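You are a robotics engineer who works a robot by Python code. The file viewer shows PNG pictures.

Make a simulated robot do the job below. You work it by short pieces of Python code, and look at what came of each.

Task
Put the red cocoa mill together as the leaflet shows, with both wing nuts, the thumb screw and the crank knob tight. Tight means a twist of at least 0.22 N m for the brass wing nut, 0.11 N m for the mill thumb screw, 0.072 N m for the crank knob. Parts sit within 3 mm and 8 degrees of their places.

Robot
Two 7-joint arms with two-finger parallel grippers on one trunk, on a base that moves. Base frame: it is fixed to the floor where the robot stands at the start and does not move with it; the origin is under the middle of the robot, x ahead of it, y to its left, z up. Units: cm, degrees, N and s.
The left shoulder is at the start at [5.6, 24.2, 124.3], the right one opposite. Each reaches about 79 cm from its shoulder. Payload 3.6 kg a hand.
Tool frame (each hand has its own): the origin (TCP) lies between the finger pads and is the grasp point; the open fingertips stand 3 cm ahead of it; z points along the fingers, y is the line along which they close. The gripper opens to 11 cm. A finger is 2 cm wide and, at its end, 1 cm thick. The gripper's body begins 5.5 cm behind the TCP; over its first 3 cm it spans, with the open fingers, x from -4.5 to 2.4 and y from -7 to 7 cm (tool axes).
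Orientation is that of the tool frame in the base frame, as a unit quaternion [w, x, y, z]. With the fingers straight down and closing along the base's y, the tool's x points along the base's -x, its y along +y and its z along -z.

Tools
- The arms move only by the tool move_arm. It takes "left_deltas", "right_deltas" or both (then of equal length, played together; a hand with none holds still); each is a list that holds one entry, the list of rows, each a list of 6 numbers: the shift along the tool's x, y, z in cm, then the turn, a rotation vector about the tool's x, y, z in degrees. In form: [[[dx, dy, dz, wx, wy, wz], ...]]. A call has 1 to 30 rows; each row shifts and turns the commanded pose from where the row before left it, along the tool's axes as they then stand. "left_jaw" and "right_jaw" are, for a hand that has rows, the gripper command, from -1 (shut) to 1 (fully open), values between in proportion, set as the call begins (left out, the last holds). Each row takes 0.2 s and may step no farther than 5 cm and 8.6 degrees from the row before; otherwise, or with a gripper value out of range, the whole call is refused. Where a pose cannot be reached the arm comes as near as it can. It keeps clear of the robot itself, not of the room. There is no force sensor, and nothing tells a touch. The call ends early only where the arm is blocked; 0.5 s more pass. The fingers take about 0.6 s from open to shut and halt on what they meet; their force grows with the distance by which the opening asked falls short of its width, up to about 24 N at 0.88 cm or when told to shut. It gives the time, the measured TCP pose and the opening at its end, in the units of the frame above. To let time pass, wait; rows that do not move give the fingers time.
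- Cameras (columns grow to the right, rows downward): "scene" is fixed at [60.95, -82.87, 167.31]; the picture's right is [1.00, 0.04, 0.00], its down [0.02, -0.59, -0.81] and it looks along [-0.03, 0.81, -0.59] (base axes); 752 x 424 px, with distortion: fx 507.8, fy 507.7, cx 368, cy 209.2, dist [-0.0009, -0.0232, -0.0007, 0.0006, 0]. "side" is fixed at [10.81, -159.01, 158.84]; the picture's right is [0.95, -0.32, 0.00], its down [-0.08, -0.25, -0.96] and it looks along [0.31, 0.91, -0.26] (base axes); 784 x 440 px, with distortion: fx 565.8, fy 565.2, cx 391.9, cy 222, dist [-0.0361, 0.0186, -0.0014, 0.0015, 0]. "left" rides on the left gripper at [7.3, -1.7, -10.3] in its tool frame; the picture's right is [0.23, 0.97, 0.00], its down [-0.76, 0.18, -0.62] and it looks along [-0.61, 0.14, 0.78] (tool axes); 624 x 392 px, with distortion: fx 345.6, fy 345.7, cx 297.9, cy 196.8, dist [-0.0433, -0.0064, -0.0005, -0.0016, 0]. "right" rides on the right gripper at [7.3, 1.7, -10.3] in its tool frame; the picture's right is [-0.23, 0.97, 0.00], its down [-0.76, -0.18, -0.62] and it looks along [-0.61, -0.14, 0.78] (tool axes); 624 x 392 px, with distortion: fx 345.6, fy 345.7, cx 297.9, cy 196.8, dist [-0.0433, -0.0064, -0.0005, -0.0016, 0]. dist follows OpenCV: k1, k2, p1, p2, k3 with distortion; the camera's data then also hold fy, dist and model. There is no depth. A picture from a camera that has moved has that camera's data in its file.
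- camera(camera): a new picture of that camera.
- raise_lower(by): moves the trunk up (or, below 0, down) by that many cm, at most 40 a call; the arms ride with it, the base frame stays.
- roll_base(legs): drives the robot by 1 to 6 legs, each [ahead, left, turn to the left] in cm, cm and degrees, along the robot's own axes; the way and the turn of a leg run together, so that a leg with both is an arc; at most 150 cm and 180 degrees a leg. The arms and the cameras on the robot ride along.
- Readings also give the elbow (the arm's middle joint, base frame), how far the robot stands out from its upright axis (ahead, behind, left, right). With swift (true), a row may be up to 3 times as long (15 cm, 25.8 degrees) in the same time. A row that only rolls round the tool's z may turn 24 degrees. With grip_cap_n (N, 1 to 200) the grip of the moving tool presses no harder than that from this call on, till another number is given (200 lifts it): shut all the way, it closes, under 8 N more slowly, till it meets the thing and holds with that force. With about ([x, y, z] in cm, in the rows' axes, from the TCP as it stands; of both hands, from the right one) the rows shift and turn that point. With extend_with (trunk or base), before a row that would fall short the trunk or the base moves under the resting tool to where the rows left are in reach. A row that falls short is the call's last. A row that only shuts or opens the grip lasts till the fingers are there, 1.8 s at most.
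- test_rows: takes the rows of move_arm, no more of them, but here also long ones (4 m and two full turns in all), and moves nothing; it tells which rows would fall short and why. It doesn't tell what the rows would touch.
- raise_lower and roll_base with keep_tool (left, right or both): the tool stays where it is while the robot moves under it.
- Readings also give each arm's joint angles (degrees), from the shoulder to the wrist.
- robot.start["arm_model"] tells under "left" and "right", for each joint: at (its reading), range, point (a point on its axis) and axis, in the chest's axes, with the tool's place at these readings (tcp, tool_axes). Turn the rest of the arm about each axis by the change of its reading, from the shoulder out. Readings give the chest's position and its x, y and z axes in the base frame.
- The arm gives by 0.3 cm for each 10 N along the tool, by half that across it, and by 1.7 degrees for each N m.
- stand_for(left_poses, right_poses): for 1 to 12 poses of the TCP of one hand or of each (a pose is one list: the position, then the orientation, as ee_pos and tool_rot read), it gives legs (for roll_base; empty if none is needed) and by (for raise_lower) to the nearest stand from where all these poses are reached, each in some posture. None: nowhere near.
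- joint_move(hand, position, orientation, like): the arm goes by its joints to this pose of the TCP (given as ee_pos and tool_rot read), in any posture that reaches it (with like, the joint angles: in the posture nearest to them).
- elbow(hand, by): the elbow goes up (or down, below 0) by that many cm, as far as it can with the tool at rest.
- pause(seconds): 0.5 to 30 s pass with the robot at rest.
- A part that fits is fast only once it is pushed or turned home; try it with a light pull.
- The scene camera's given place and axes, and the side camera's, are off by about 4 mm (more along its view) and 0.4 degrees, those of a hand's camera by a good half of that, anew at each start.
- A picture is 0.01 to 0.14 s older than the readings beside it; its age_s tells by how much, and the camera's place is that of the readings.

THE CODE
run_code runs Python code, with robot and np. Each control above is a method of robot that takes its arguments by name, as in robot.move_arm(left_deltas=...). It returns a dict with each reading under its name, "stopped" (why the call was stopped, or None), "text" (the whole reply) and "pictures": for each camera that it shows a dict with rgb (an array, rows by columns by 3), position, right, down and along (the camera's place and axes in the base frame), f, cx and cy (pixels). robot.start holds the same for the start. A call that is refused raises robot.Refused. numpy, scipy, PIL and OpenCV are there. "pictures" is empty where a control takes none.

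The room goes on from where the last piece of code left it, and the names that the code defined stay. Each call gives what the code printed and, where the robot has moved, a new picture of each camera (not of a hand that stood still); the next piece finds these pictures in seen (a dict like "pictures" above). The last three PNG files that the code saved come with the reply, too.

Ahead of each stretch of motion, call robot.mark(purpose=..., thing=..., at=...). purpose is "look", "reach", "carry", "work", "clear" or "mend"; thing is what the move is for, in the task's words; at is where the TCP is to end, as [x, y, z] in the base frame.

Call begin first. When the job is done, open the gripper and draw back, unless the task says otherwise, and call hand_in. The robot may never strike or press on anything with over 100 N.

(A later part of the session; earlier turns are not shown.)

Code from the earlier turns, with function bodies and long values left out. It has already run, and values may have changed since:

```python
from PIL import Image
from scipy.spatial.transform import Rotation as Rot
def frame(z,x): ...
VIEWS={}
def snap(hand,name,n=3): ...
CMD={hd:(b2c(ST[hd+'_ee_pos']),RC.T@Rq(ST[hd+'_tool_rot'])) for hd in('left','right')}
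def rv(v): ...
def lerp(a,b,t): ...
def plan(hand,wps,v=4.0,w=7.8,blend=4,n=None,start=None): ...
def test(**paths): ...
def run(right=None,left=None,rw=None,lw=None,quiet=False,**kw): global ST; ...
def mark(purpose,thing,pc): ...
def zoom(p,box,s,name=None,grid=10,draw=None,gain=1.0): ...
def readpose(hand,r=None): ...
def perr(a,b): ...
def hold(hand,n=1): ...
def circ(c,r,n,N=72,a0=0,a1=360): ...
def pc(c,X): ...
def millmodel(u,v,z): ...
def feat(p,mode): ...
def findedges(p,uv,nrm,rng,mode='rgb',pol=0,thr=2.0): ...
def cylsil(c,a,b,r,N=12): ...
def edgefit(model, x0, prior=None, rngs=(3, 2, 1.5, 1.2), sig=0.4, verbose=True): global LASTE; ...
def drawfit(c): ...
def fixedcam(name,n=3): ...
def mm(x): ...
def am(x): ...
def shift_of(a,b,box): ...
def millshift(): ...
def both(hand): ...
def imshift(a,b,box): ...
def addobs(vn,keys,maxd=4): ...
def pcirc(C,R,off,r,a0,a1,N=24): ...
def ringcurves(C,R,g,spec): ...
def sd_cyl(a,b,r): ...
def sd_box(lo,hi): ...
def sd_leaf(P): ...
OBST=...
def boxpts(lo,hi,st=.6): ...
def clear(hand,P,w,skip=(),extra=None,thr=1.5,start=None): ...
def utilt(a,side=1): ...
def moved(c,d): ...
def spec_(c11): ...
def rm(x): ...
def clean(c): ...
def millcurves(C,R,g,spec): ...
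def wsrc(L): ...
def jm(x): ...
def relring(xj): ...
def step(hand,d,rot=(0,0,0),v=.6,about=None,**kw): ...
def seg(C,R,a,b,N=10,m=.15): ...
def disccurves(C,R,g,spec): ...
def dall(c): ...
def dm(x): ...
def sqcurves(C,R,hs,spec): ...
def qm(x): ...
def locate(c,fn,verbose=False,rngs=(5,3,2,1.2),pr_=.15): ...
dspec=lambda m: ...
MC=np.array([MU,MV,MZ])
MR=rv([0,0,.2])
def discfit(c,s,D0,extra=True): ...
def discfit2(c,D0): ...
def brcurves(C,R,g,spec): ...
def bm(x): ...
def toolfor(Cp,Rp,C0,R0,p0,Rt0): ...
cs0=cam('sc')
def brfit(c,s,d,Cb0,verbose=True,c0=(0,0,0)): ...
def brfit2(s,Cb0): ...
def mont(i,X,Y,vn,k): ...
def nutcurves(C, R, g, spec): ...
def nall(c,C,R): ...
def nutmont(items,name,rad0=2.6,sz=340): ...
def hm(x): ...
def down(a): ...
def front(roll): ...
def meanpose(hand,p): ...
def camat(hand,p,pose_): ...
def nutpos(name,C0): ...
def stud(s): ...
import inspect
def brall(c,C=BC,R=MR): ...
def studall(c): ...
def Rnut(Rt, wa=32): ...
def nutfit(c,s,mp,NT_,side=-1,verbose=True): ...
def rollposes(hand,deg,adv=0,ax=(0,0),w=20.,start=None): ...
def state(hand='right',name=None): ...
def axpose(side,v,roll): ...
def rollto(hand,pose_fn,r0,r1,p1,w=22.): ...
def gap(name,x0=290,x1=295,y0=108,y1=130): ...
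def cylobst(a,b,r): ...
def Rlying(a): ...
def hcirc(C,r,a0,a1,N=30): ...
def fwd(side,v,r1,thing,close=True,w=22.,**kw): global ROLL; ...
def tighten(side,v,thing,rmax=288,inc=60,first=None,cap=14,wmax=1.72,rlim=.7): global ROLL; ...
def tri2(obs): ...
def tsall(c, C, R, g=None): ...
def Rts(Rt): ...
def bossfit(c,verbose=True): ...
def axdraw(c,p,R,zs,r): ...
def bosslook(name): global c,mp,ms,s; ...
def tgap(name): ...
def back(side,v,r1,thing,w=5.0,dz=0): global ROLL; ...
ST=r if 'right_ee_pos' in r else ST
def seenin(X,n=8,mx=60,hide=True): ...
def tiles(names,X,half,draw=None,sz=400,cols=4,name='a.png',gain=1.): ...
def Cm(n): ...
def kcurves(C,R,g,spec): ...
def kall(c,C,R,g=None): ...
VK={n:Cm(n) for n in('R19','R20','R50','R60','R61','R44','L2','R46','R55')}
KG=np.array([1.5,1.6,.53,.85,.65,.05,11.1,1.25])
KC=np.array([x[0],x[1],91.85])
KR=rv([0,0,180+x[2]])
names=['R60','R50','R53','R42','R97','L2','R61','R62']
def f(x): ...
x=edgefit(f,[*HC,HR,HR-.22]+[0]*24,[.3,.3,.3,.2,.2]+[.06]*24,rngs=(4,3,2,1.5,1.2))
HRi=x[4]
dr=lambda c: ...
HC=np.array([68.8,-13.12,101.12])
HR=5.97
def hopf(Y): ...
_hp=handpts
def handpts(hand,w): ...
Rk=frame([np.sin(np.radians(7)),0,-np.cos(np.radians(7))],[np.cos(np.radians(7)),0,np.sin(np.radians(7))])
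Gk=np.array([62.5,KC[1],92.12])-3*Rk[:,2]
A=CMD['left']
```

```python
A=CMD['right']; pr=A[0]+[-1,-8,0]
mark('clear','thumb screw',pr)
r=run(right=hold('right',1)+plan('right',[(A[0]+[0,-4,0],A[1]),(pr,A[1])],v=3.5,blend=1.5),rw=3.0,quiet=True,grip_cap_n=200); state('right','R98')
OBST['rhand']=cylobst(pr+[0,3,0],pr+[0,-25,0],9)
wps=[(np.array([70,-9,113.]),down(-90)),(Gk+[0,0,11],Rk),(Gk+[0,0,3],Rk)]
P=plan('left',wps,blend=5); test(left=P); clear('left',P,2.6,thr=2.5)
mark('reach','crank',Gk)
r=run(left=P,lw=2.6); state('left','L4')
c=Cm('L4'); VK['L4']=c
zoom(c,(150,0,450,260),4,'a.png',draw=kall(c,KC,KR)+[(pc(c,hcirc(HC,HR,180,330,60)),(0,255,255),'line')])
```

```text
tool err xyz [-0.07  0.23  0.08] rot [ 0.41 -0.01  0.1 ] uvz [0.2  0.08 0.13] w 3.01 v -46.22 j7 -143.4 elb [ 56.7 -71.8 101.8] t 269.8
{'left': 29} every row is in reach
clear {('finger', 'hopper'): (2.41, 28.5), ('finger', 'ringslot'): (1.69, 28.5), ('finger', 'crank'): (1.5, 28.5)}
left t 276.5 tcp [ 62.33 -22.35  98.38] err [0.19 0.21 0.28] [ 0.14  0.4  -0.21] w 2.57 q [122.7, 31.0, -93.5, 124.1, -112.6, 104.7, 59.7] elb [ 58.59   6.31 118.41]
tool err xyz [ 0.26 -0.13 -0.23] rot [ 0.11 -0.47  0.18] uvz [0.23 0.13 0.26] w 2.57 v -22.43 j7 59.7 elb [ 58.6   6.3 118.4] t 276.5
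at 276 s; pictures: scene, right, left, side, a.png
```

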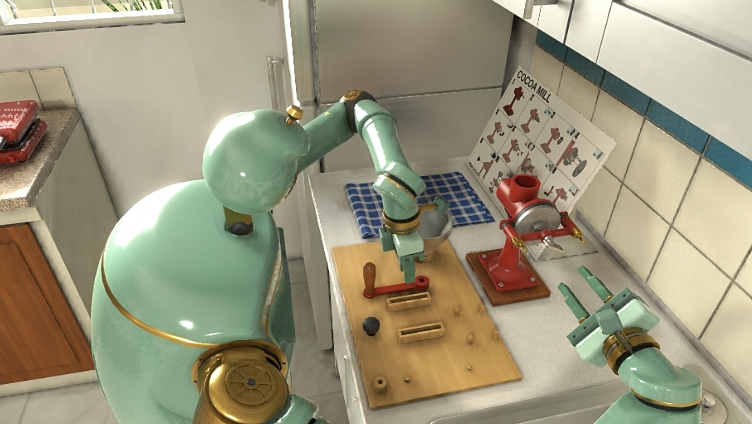

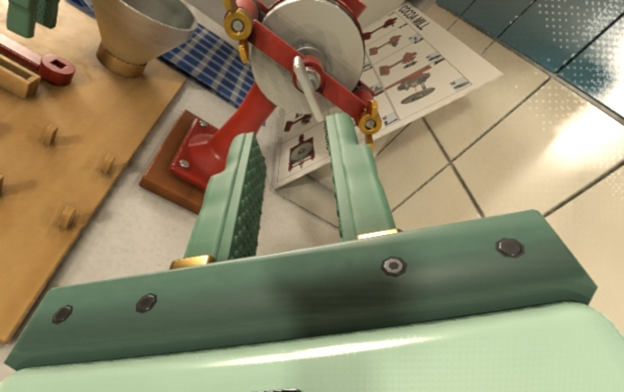

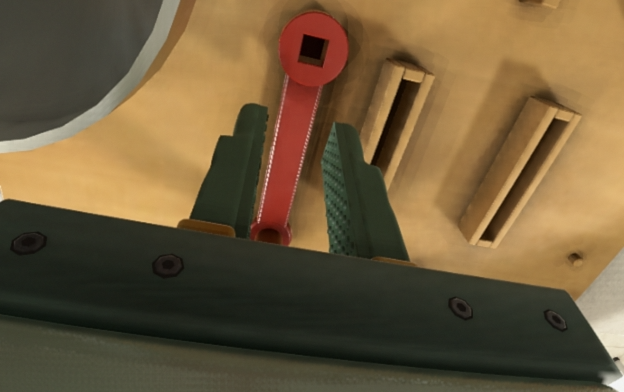

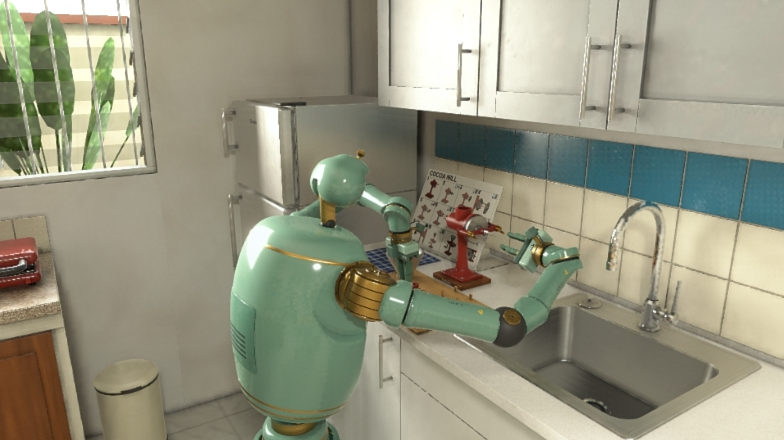

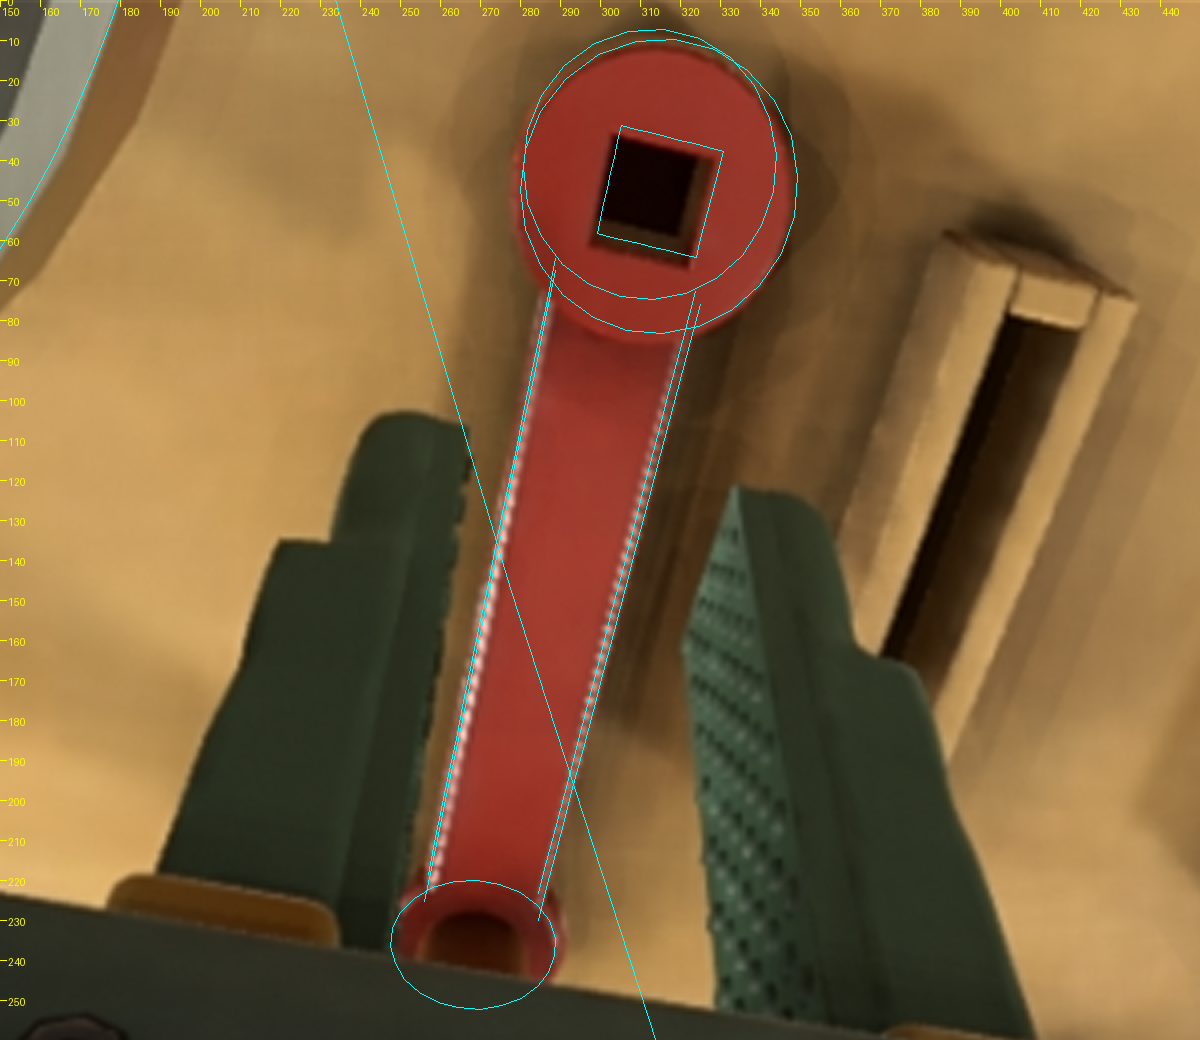

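```python
G=Gk+[-.28,-.06,-.12]
mark('reach','crank',G)
r=run(left=plan('left',[(G+[0,0,2],Rk),(G,Rk)],v=1.0,blend=.7),quiet=True); b=state('left','L5')
c=Cm('L5'); VK['L5']=c; print('tips',CMD['left'][0]+b[:3]+3*Rk[:,2])
zoom(c,(150,0,450,260),4,'a.png',draw=kall(c,KC,KR))
snap('right','R99'); c=Cm('R99'); zoom(c,(0,0,150,110),8,'b.png',draw=kall(c,KC,KR))
s=fixedcam('sc'); zoom(s,(355,210,465,310),9,'c.png')
```

```text
tool err xyz [-0.   -0.12 -0.19] rot [ 0.04 -0.46  0.21] uvz [-0.03  0.12  0.19] w 2.57 v -22.5 j7 63.8 elb [ 59.1   6.5 116.9] t 277.7
tips [ 62.19 -22.5   92.19]
at 278 s; pictures: scene, left, side, a.png, b.png, c.png
```

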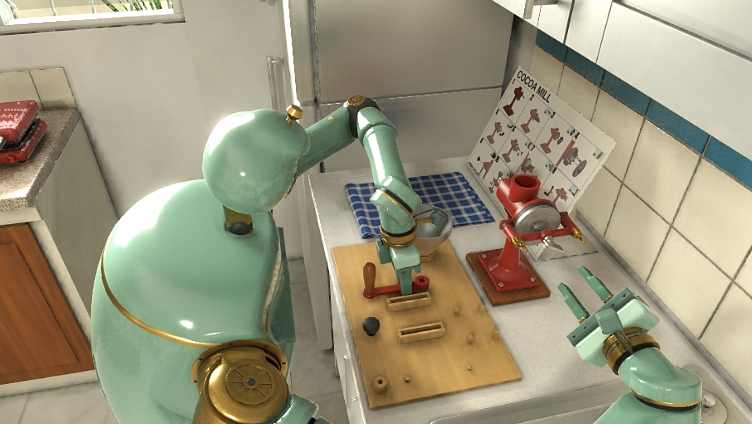

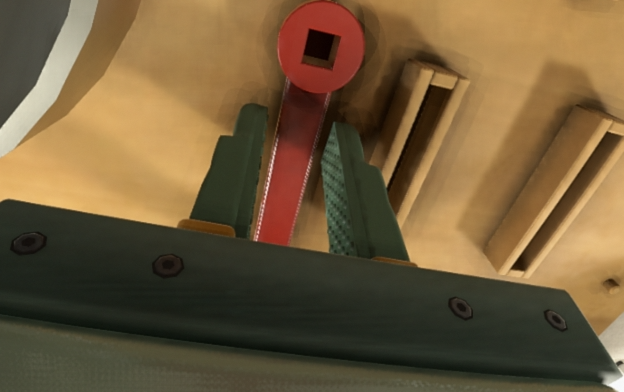

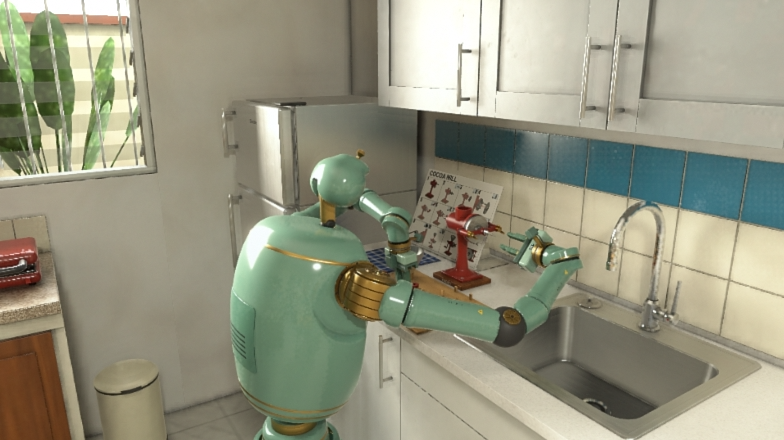

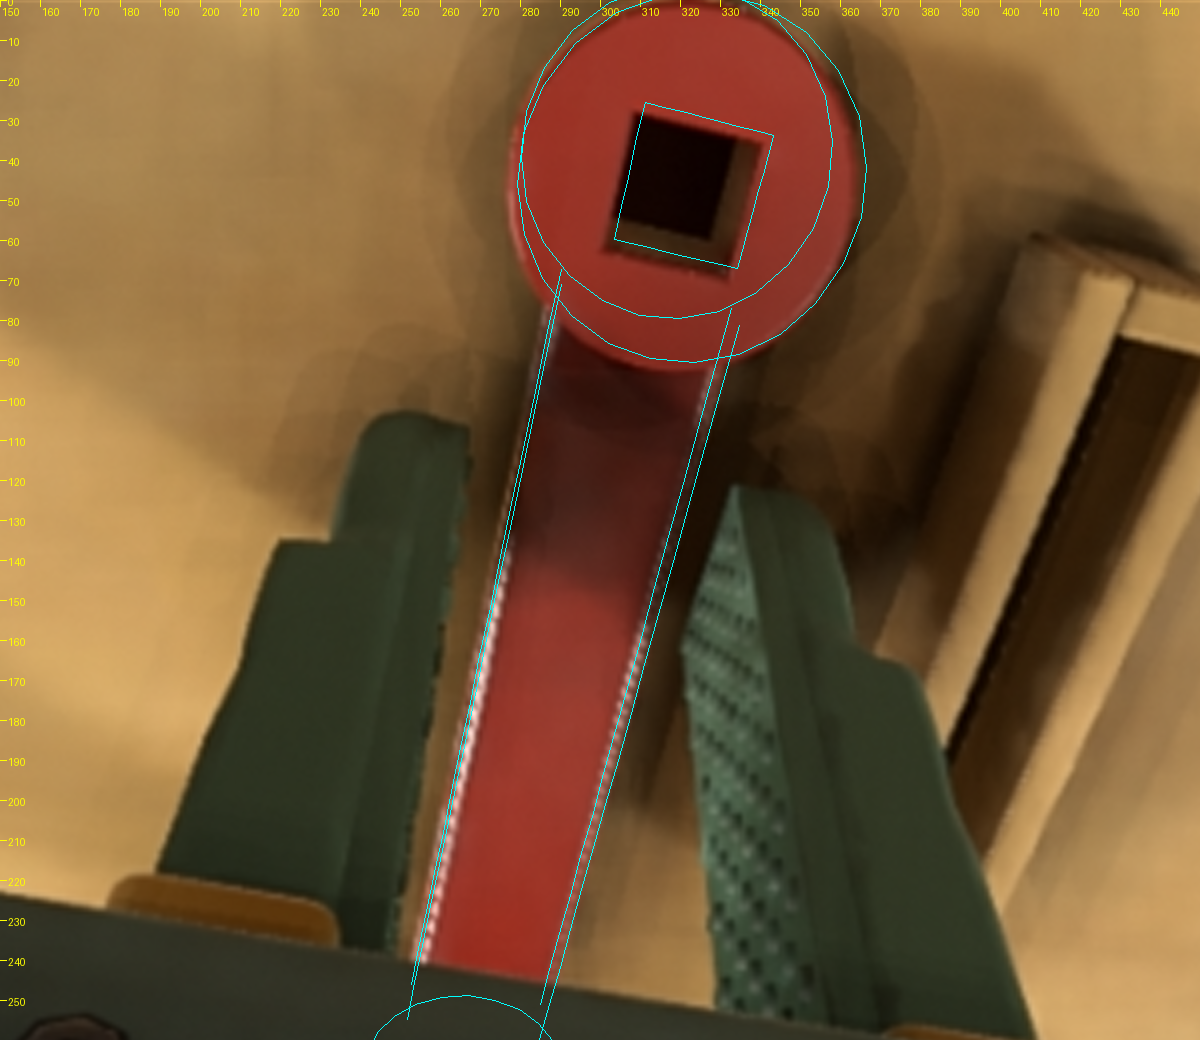

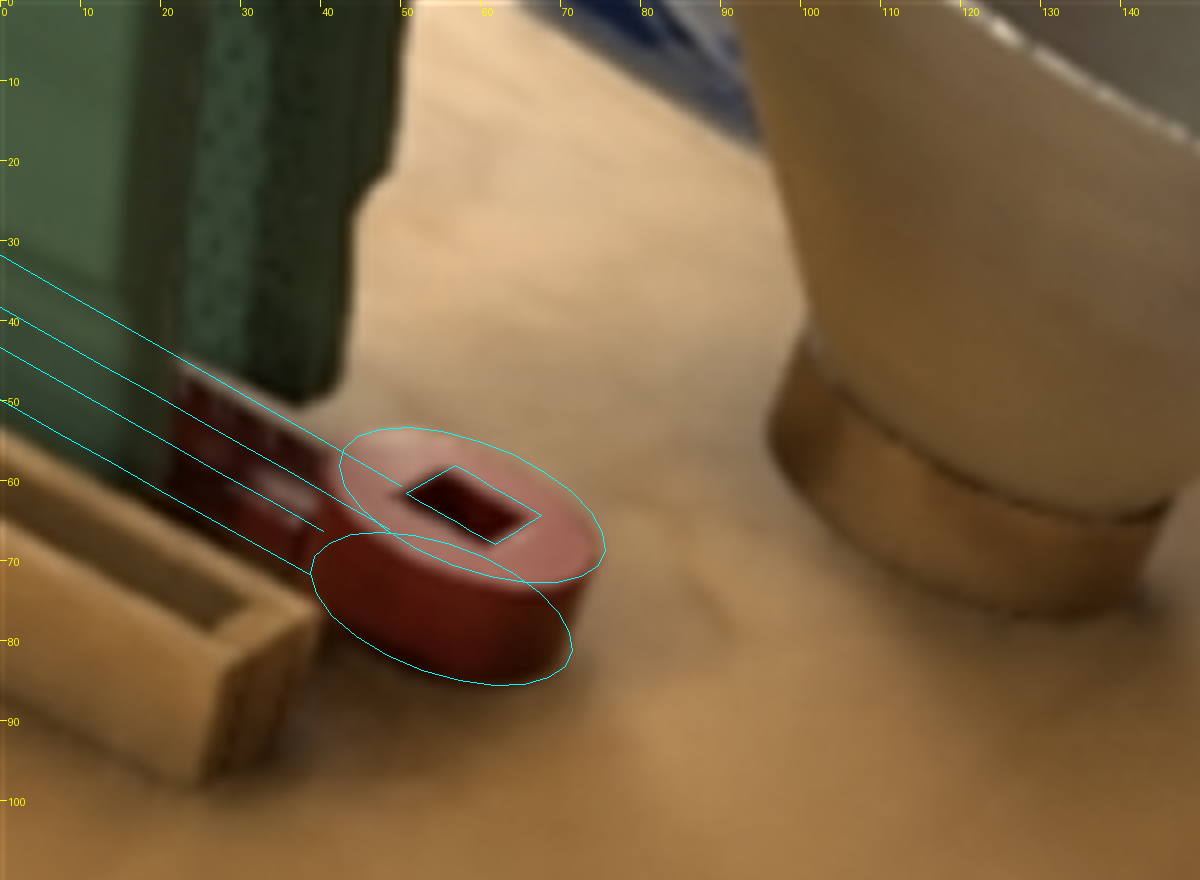

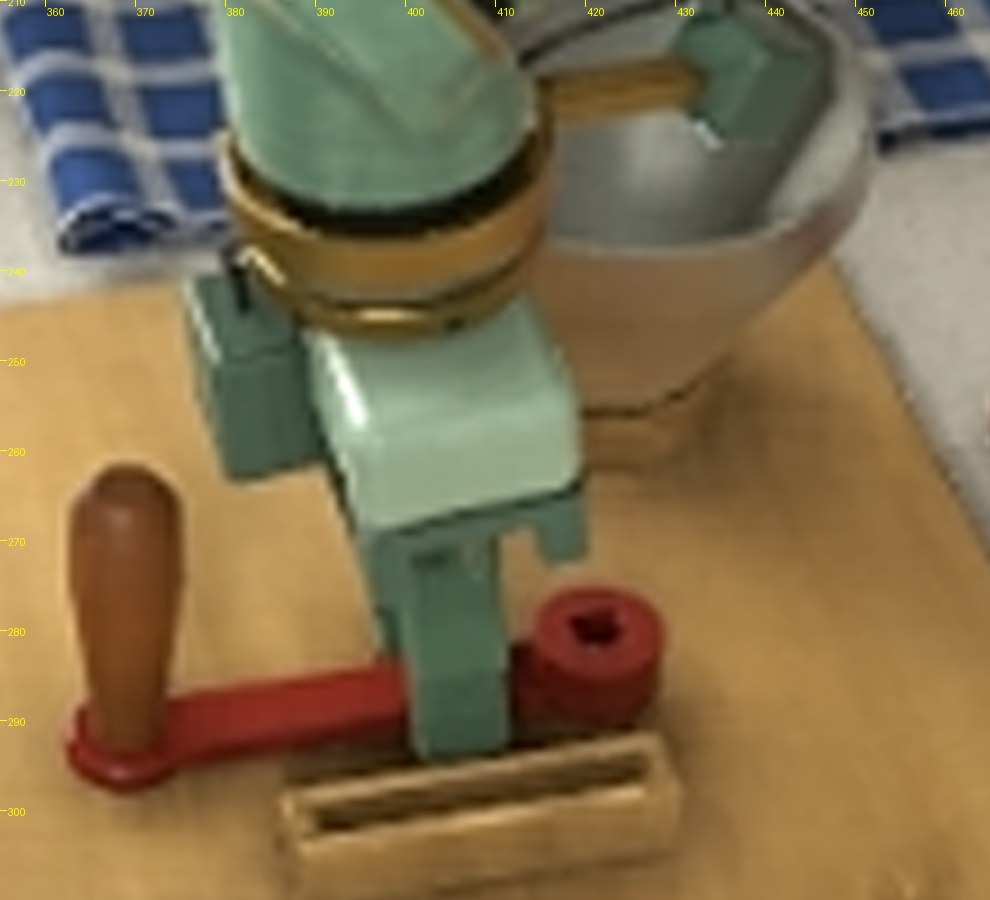

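```python
G2=G+[.1,0,-.1]
r=run(left=[(G2,Rk)],quiet=True) if False else None
r=run(left=[(G2,Rk),(G2,Rk),(G2,Rk)],lw=0,quiet=True); b=state('left','L6')
c=Cm('L6'); VK['L6']=c; print('tips',CMD['left'][0]+b[:3]+3*Rk[:,2])
def kfit(c,C0,R0,pr=(.2,.2,.1,.3,.3,.5),verbose=True,extra=None):
    rr={'mode':'r'}; cc={'mode':'c'}
    def f(x):
        C=C0+R0@x[:3]; R=R0@rv(x[3:6])
        return kcurves(C,R,KG,[(c,'sq',(0,1,2,3),.2,rr),(c,'top',60,120,cc),(c,'top',240,300,cc),(c,'top',-25,25,rr),(c,'at+',6.5,8.5,cc)]+(extra or []))
    x=edgefit(f,[0]*6,pr,rngs=(5,3,2,1.5,1.2),verbose=verbose); return C0+R0@x[:3],R0@rv(x[3:6])
for n in('L4','L5','L6'): C_,R_=kfit(VK[n],KC,KR,verbose=False); print(n,C_-KC,np.degrees(Rot.from_matrix(R_@KR.T).as_rotvec()))
zoom(c,(200,0,420,260),4,'a.png',draw=drawfit(c))
```

```text
tool err xyz [ 0.   -0.07 -0.29] rot [-0.09 -0.42  0.1 ] uvz [-0.03  0.07  0.29] w 1.73 v -22.55 j7 63.8 elb [ 59.1   6.5 116.9] t 278.4
tips [ 62.29 -22.55  92.19]
L4 [-0.08  0.08  0.19] [-0.06  0.    0.07]
L5 [-0.08  0.07  0.03] [-0.03 -0.05  0.24]
L6 [0.   0.06 0.08] [-0.05 -0.02  0.28]
at 278 s; pictures: scene, left, side, a.png
```

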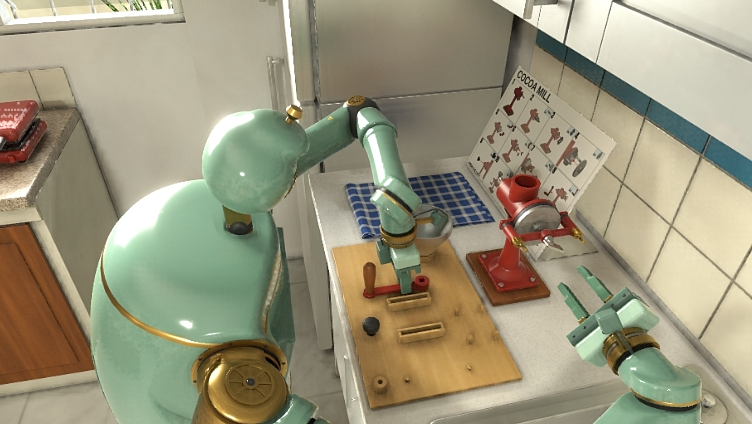

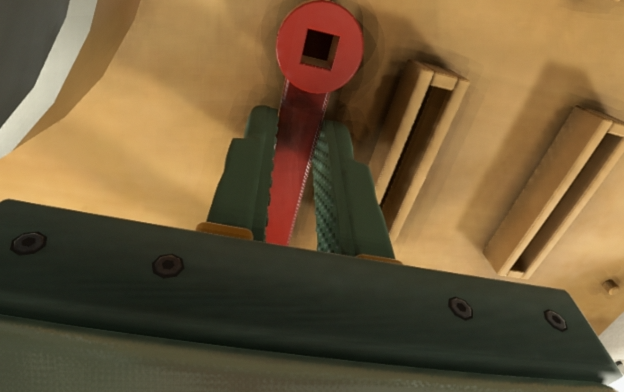

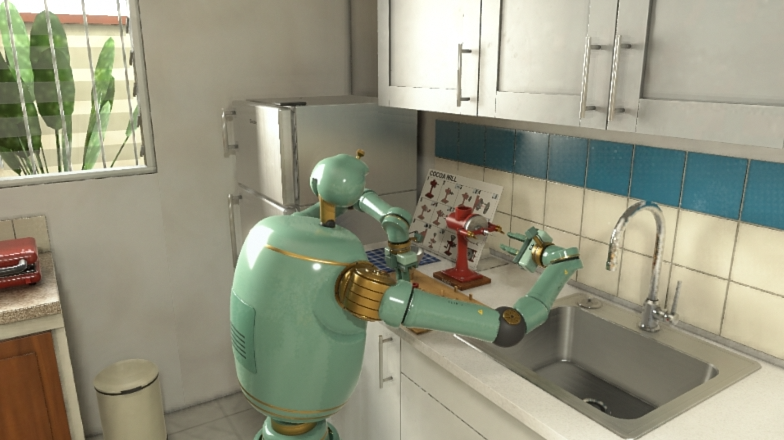

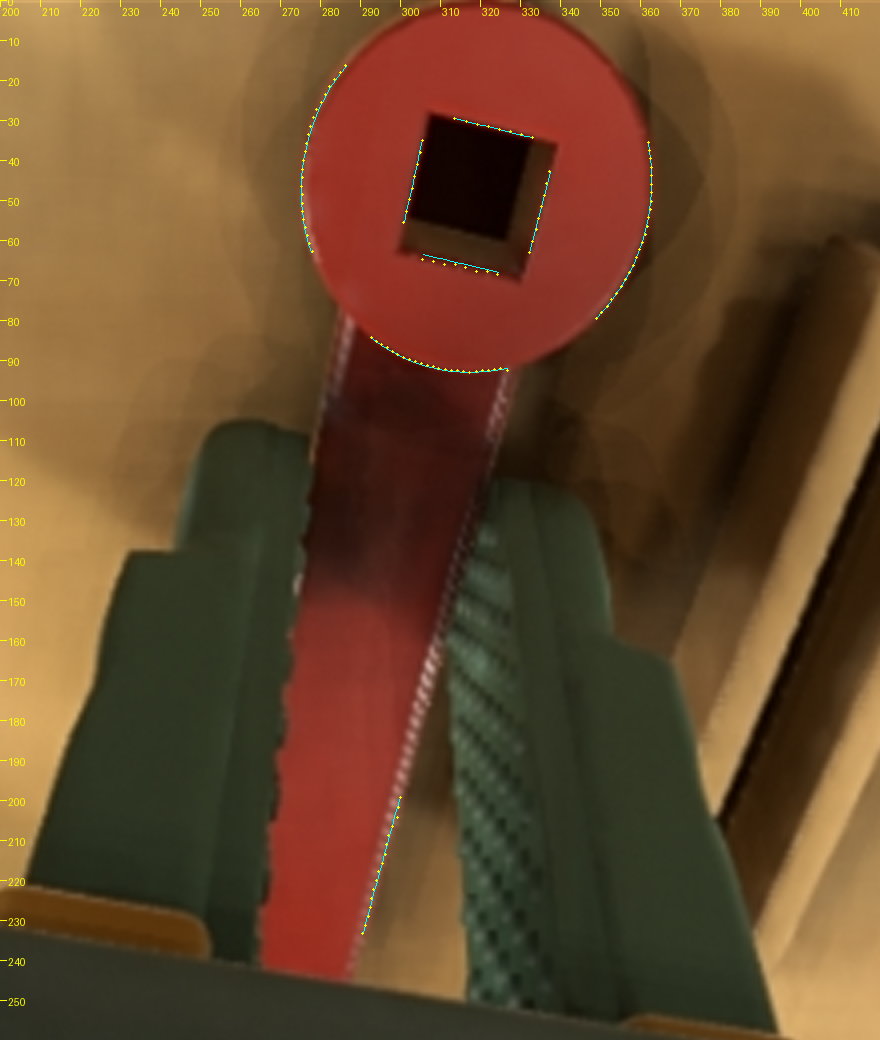

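```python
mp=meanpose('left',VIEWS['L6']); C_,R_=kfit(VK['L6'],KC,KR,verbose=False)
KT=mp[1].T@(C_-mp[0]); KTR=mp[1].T@R_; print(KT,np.degrees(Rot.from_matrix(KTR).as_rotvec()))
KRm=MR@np.c_[[0,0,-1],np.cross([0,1,0],[0,0,-1]),[0,1,0]]
def axis_at(v): return MC+MR@[0,v-MC[1],0]
def ktool(v,d=(0,0,0)):
    Rt=KRm@KTR.T; return axis_at(v)+np.array(d)-Rt@KT,Rt
t=np.linspace(0,2*np.pi,13)[:-1]
kp=np.concatenate([np.c_[x0+r_*np.cos(t),r_*np.sin(t),np.full(12,z_)] for x0,r_,z_ in[(0,1.5,0),(0,1.5,1.6),(11.1,1.3,0),(11.1,1.3,4),(11.1,1.3,8.8),(4,.9,0),(7.5,.9,0)]])
kpts=KT+kp@KTR.T
A=CMD['left']; B=ktool(-12.0); print(B)
wps=[(A[0]+[-.3,0,12],A[1]),(np.array([69,-11,113.]),lerp(A,B,.4)[1]),(B[0]+[-2,5,2.5],lerp(A,B,.93)[1]),(B[0]+[0,3,0],B[1]),B]
P0=[(A[0]+[0,0,.8],A[1])]
P=P0+plan('left',wps,blend=4,v=3.6,w=7.2,start=P0[0]); print(len(P)); test(left=P[:30])
OBST.pop('crank',None); OBST.pop('handle',None)
clear('left',P,1.75,extra=kpts,thr=3,skip=('board','counter'))
```

```text
[ 3.56 -0.07  3.67] [  0.49 173.44   0.07]
(array([ 84.22,  -8.76, 106.15]), array([[-0.01, -1.  ,  0.  ],
       [ 0.11, -0.  , -0.99],
       [ 0.99, -0.01,  0.11]]))
23
{'left': 23} every row is in reach
clear {('finger', 'ringslot'): (0.66, 0.0), ('finger', 'hopper'): (2.81, 0.5), ('body', 'hopper'): (0.57, 0.0), ('held', 'ringslot'): (1.85, 1.0), ('held', 'hopper'): (1.34, 15.0), ('held', 'tail'): (1.68, 22.5), ('finger', 'tail'): (2.81, 22.5)}
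at 278 s; pictures: scene, side
```

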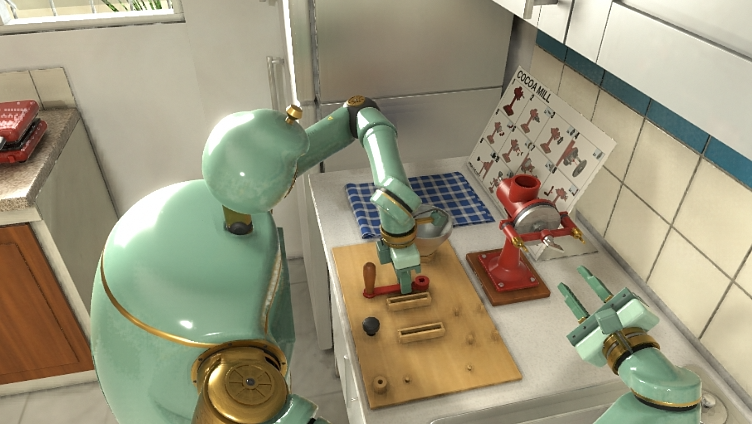

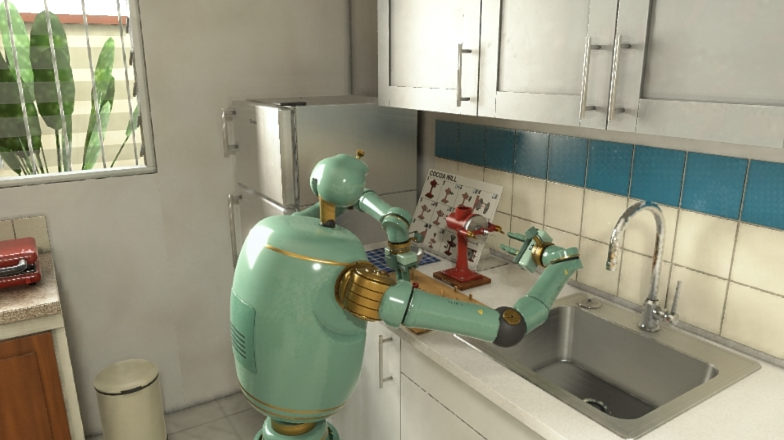

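```python
wps=[(A[0]+[-.3,0,12],A[1]),(np.array([70,-9.5,114.]),lerp(A,B,.4)[1]),(B[0]+[-1,5,4],lerp(A,B,.93)[1]),(B[0]+[0,3,0],B[1]),B]
P=P0+plan('left',wps,blend=4,v=3.6,w=7.2,start=P0[0]); print(len(P)); test(left=P[:30]); clear('left',P,1.75,extra=kpts,thr=3,skip=('board','counter'))
mark('carry','crank',B[0])
r=run(left=P[:3],quiet=True); state('left','L7')
sh=imshift(VIEWS['L6'],VIEWS['L7'],(290,15,350,80)); print(sh)
if sh and np.abs(sh[0]).max()<2.5 and ST['left_gripper_width']>1.6:
    r=run(left=P[3:]); state('left','L8'); c=Cm('L8'); VK['L8']=c
    print(imshift(VIEWS['L6'],VIEWS['L8'],(280,60,360,100)))
    zoom(c,(220,0,420,160),6,'a.png',gain=1.2)
    s=fixedcam('sc'); zoom(s,(460,140,560,260),8,'b.png'); d=fixedcam('sd'); zoom(d,(410,195,480,275),12,'c.png')
```

```text
23
{'left': 23} every row is in reach
clear {('finger', 'ringslot'): (0.66, 0.0), ('finger', 'hopper'): (2.81, 0.5), ('body', 'hopper'): (0.57, 0.0), ('held', 'ringslot'): (1.85, 1.0), ('held', 'hopper'): (2.23, 4.0), ('held', 'tail'): (1.68, 22.5), ('finger', 'tail'): (2.81, 22.5)}
tool err xyz [-0.13 -0.19 -0.2 ] rot [-0.05 -0.32  0.21] uvz [-0.15  0.19  0.18] w 1.73 v -22.43 j7 59.3 elb [ 58.1   6.6 119.7] t 279.5
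None
at 279 s; pictures: scene, left, side
```

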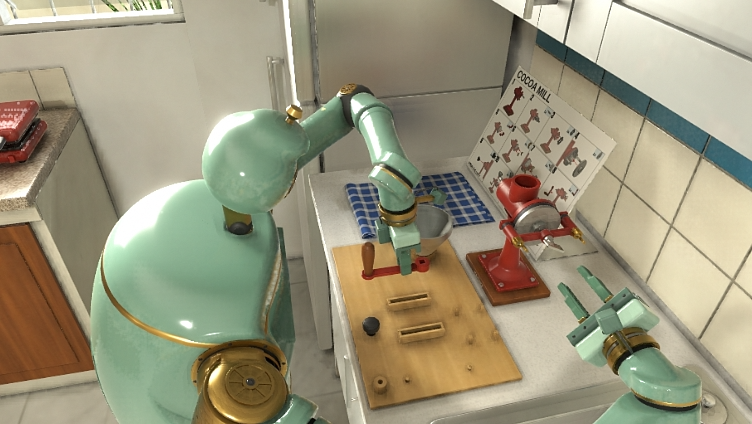

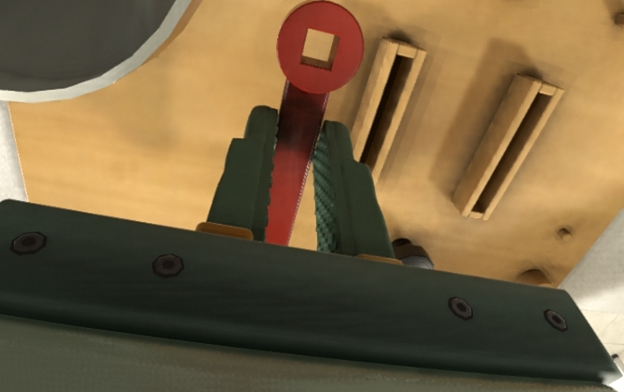

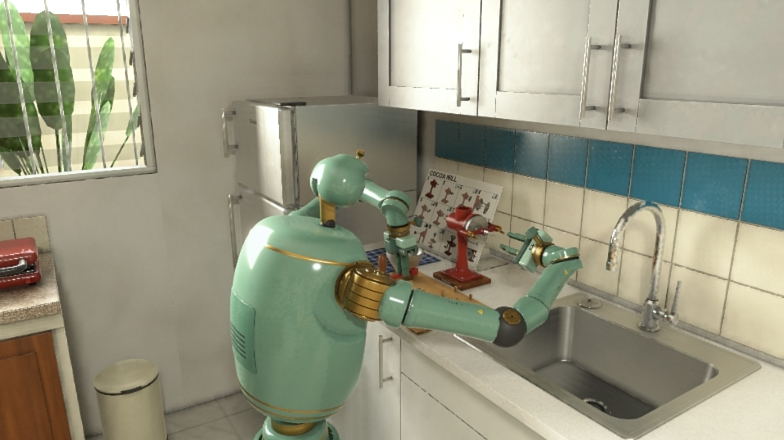

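```python
mark('carry','crank',B[0])
P=plan('left',wps,blend=4,v=3.6,w=7.2)
r=run(left=P); state('left','L8'); c=Cm('L8'); VK['L8']=c
zoom(c,(220,0,420,160),6,'a.png',gain=1.2)
s=fixedcam('sc'); zoom(s,(460,140,560,260),8,'b.png'); d=fixedcam('sd'); zoom(d,(410,195,480,275),12,'c.png')
```

```text
left t 284.2 tcp [ 84.36  -8.79 106.23] err [ 0.14 -0.03  0.08] [ 0.05  0.46 -0.35] w 1.73 q [84.4, 42.9, -60.3, 57.0, -43.9, 95.7, -114.4] elb [ 55.5   12.3  102.27]
tool err xyz [ 0.11 -0.09  0.05] rot [-0.26 -0.05 -0.5 ] uvz [ 0.09 -0.04  0.12] w 1.73 v -8.8 j7 -114.4 elb [ 55.5  12.3 102.3] t 284.2
at 284 s; pictures: scene, left, side, a.png, b.png, c.png
```

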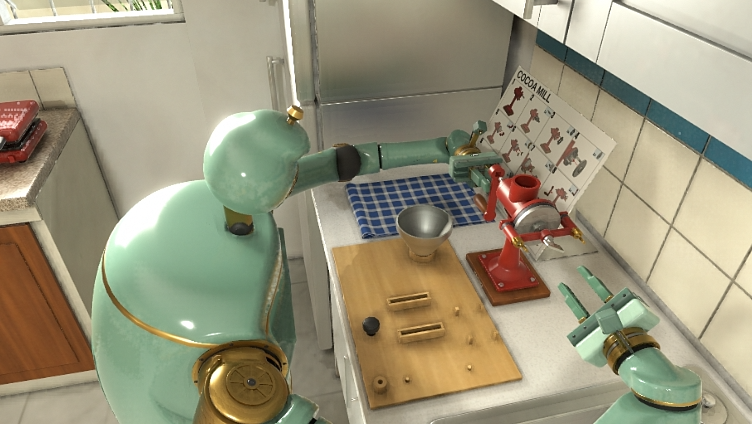

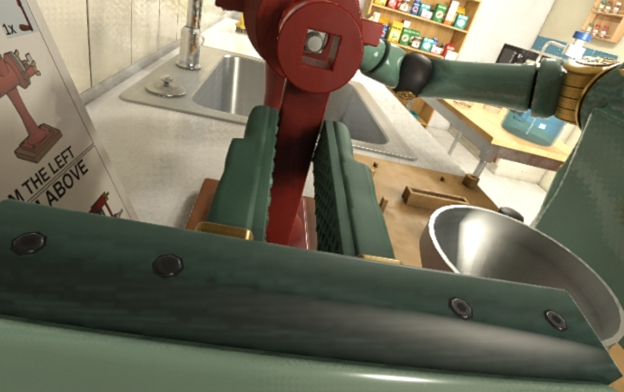

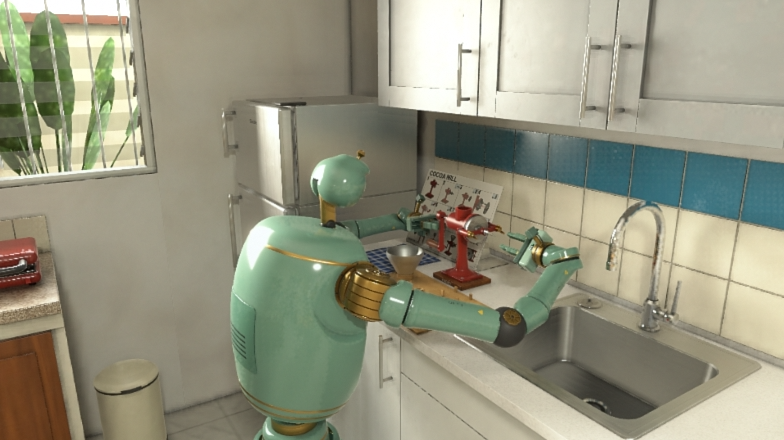

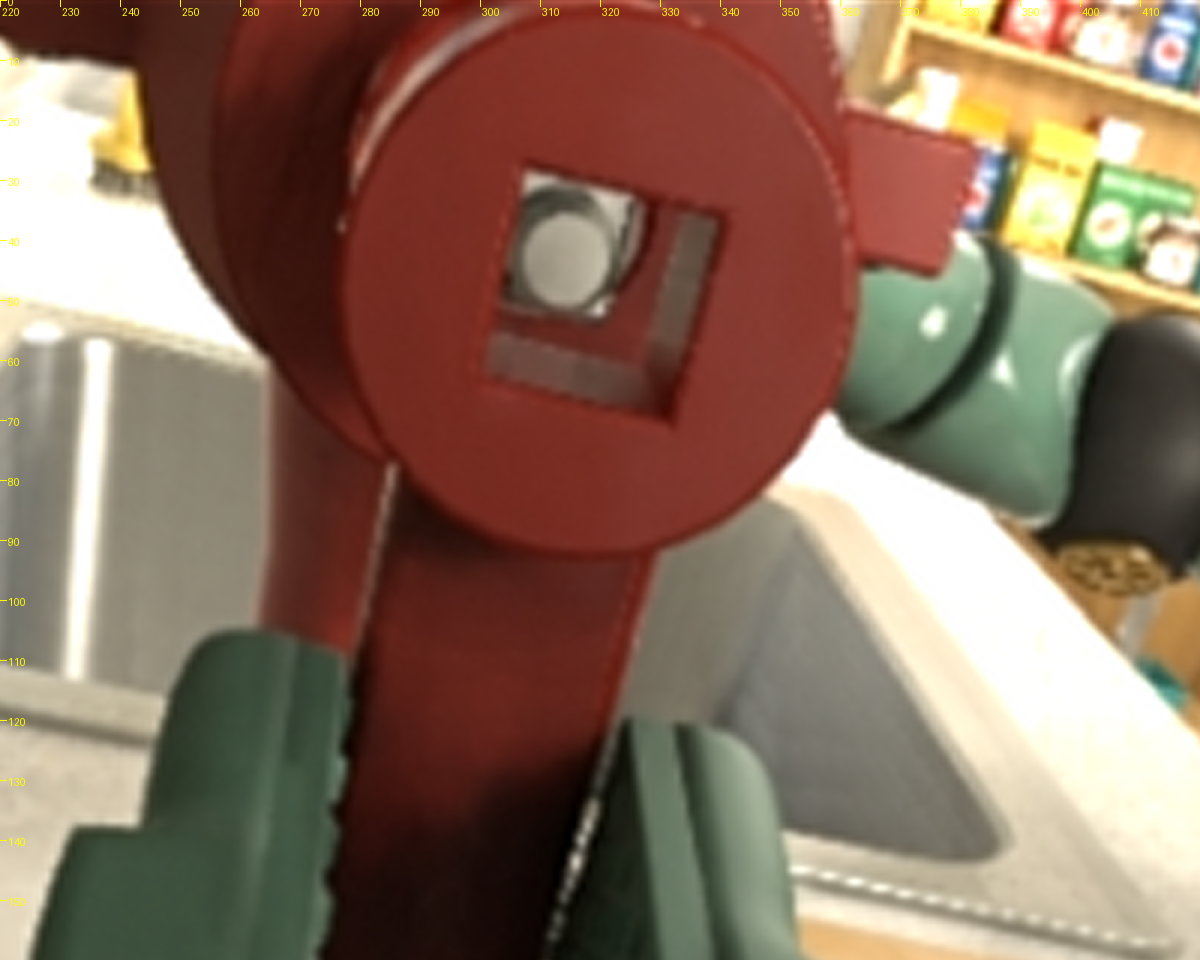

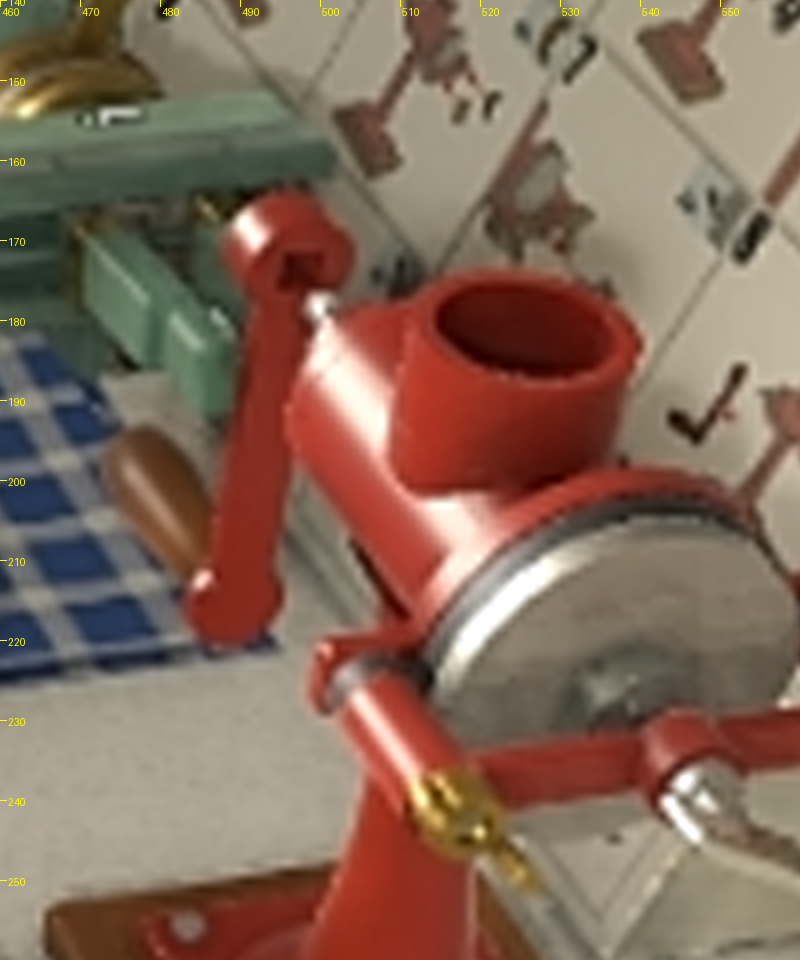

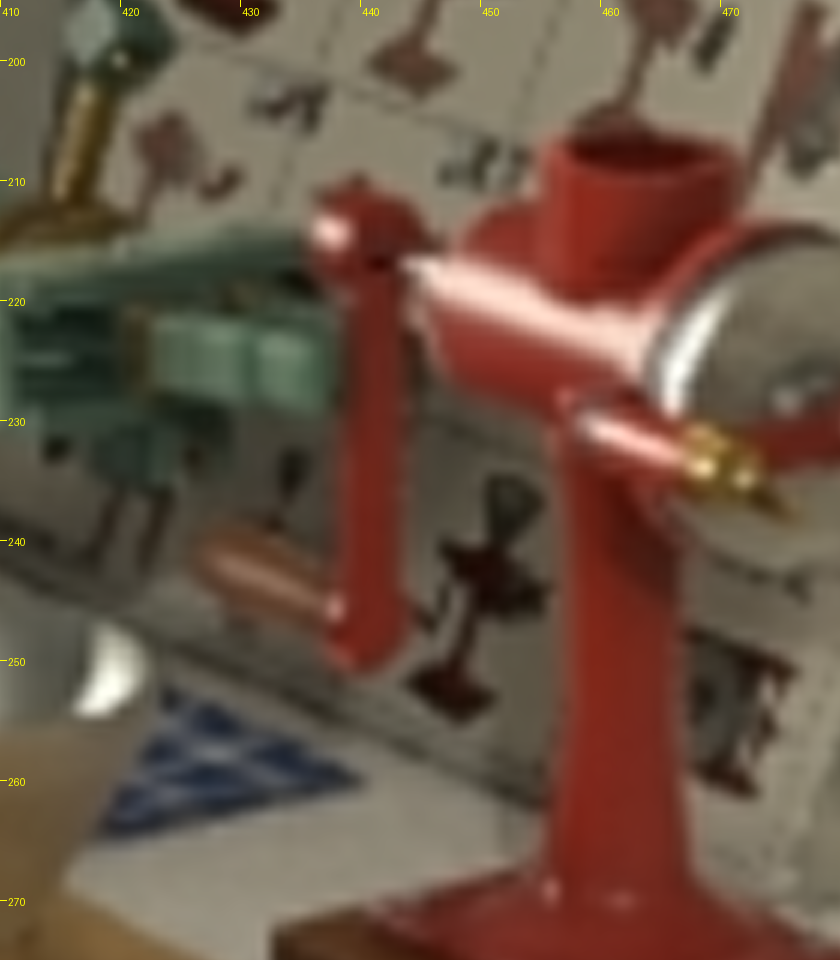

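```python
mp=meanpose('left',VIEWS['L8']); c=VK['L8']
Ck,Rk_=mp[0]+mp[1]@KT,mp[1]@KTR
rr={'mode':'r'}; cc={'mode':'c'}
def tailcurves(c,C,R,vt,vs,rt=.36,a=.5):
    o=[pcirc(C,R,(0,vt-C[1],0),rt,0,360)]
    o.append(np.array(C)+np.array([[a,vs-C[1],a],[-a,vs-C[1],a],[-a,vs-C[1],-a],[a,vs-C[1],-a],[a,vs-C[1],a]])@R.T)
    return [(pc(c,X),(255,0,255),'line') for X in o]
def sqd(c,C,R): return [(pc(c,X),(0,255,255),'line') for c_,X,o in kcurves(C,R,KG,[(c,'sq',(0,1,2,3),0),(c,'sqb',(0,1,2,3),0),(c,'top',0,360)])]
zoom(c,(290,15,350,80),15,'a.png',draw=tailcurves(c,MC,MR,-13.5,-14.6)+sqd(c,Ck,Rk_),gain=1.3,grid=5)
zoom(c,(290,15,350,80),15,'b.png',gain=1.3,grid=5)
ms=moved(s,[.02,.09,-.1]); VK['R25']=Cm('R25'); VK['R24']=Cm('R24')
ims=[np.array(zoom(ms,(482,158,512,188),18,draw=tailcurves(ms,MC,MR,-13.5,-14.6)+kall(ms,Ck,Rk_),grid=5)),np.array(zoom(VK['R25'],(15,180,60,225),12,draw=tailcurves(VK['R25'],MC,MR,-13.5,-14.6),gain=2,grid=5)),np.array(zoom(VK['L2'],(200,135,254,189),10,gain=1.4,grid=5))]
Image.fromarray(np.hstack(ims)).save('c.png')
print(Ck-axis_at(Ck[1]),np.degrees(Rot.from_matrix(Rk_@KRm.T).as_rotvec()))
```

```text
[0.1  0.   0.12] [ 0.05  0.47 -0.32]
at 284 s; pictures: a.png, b.png, c.png
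```

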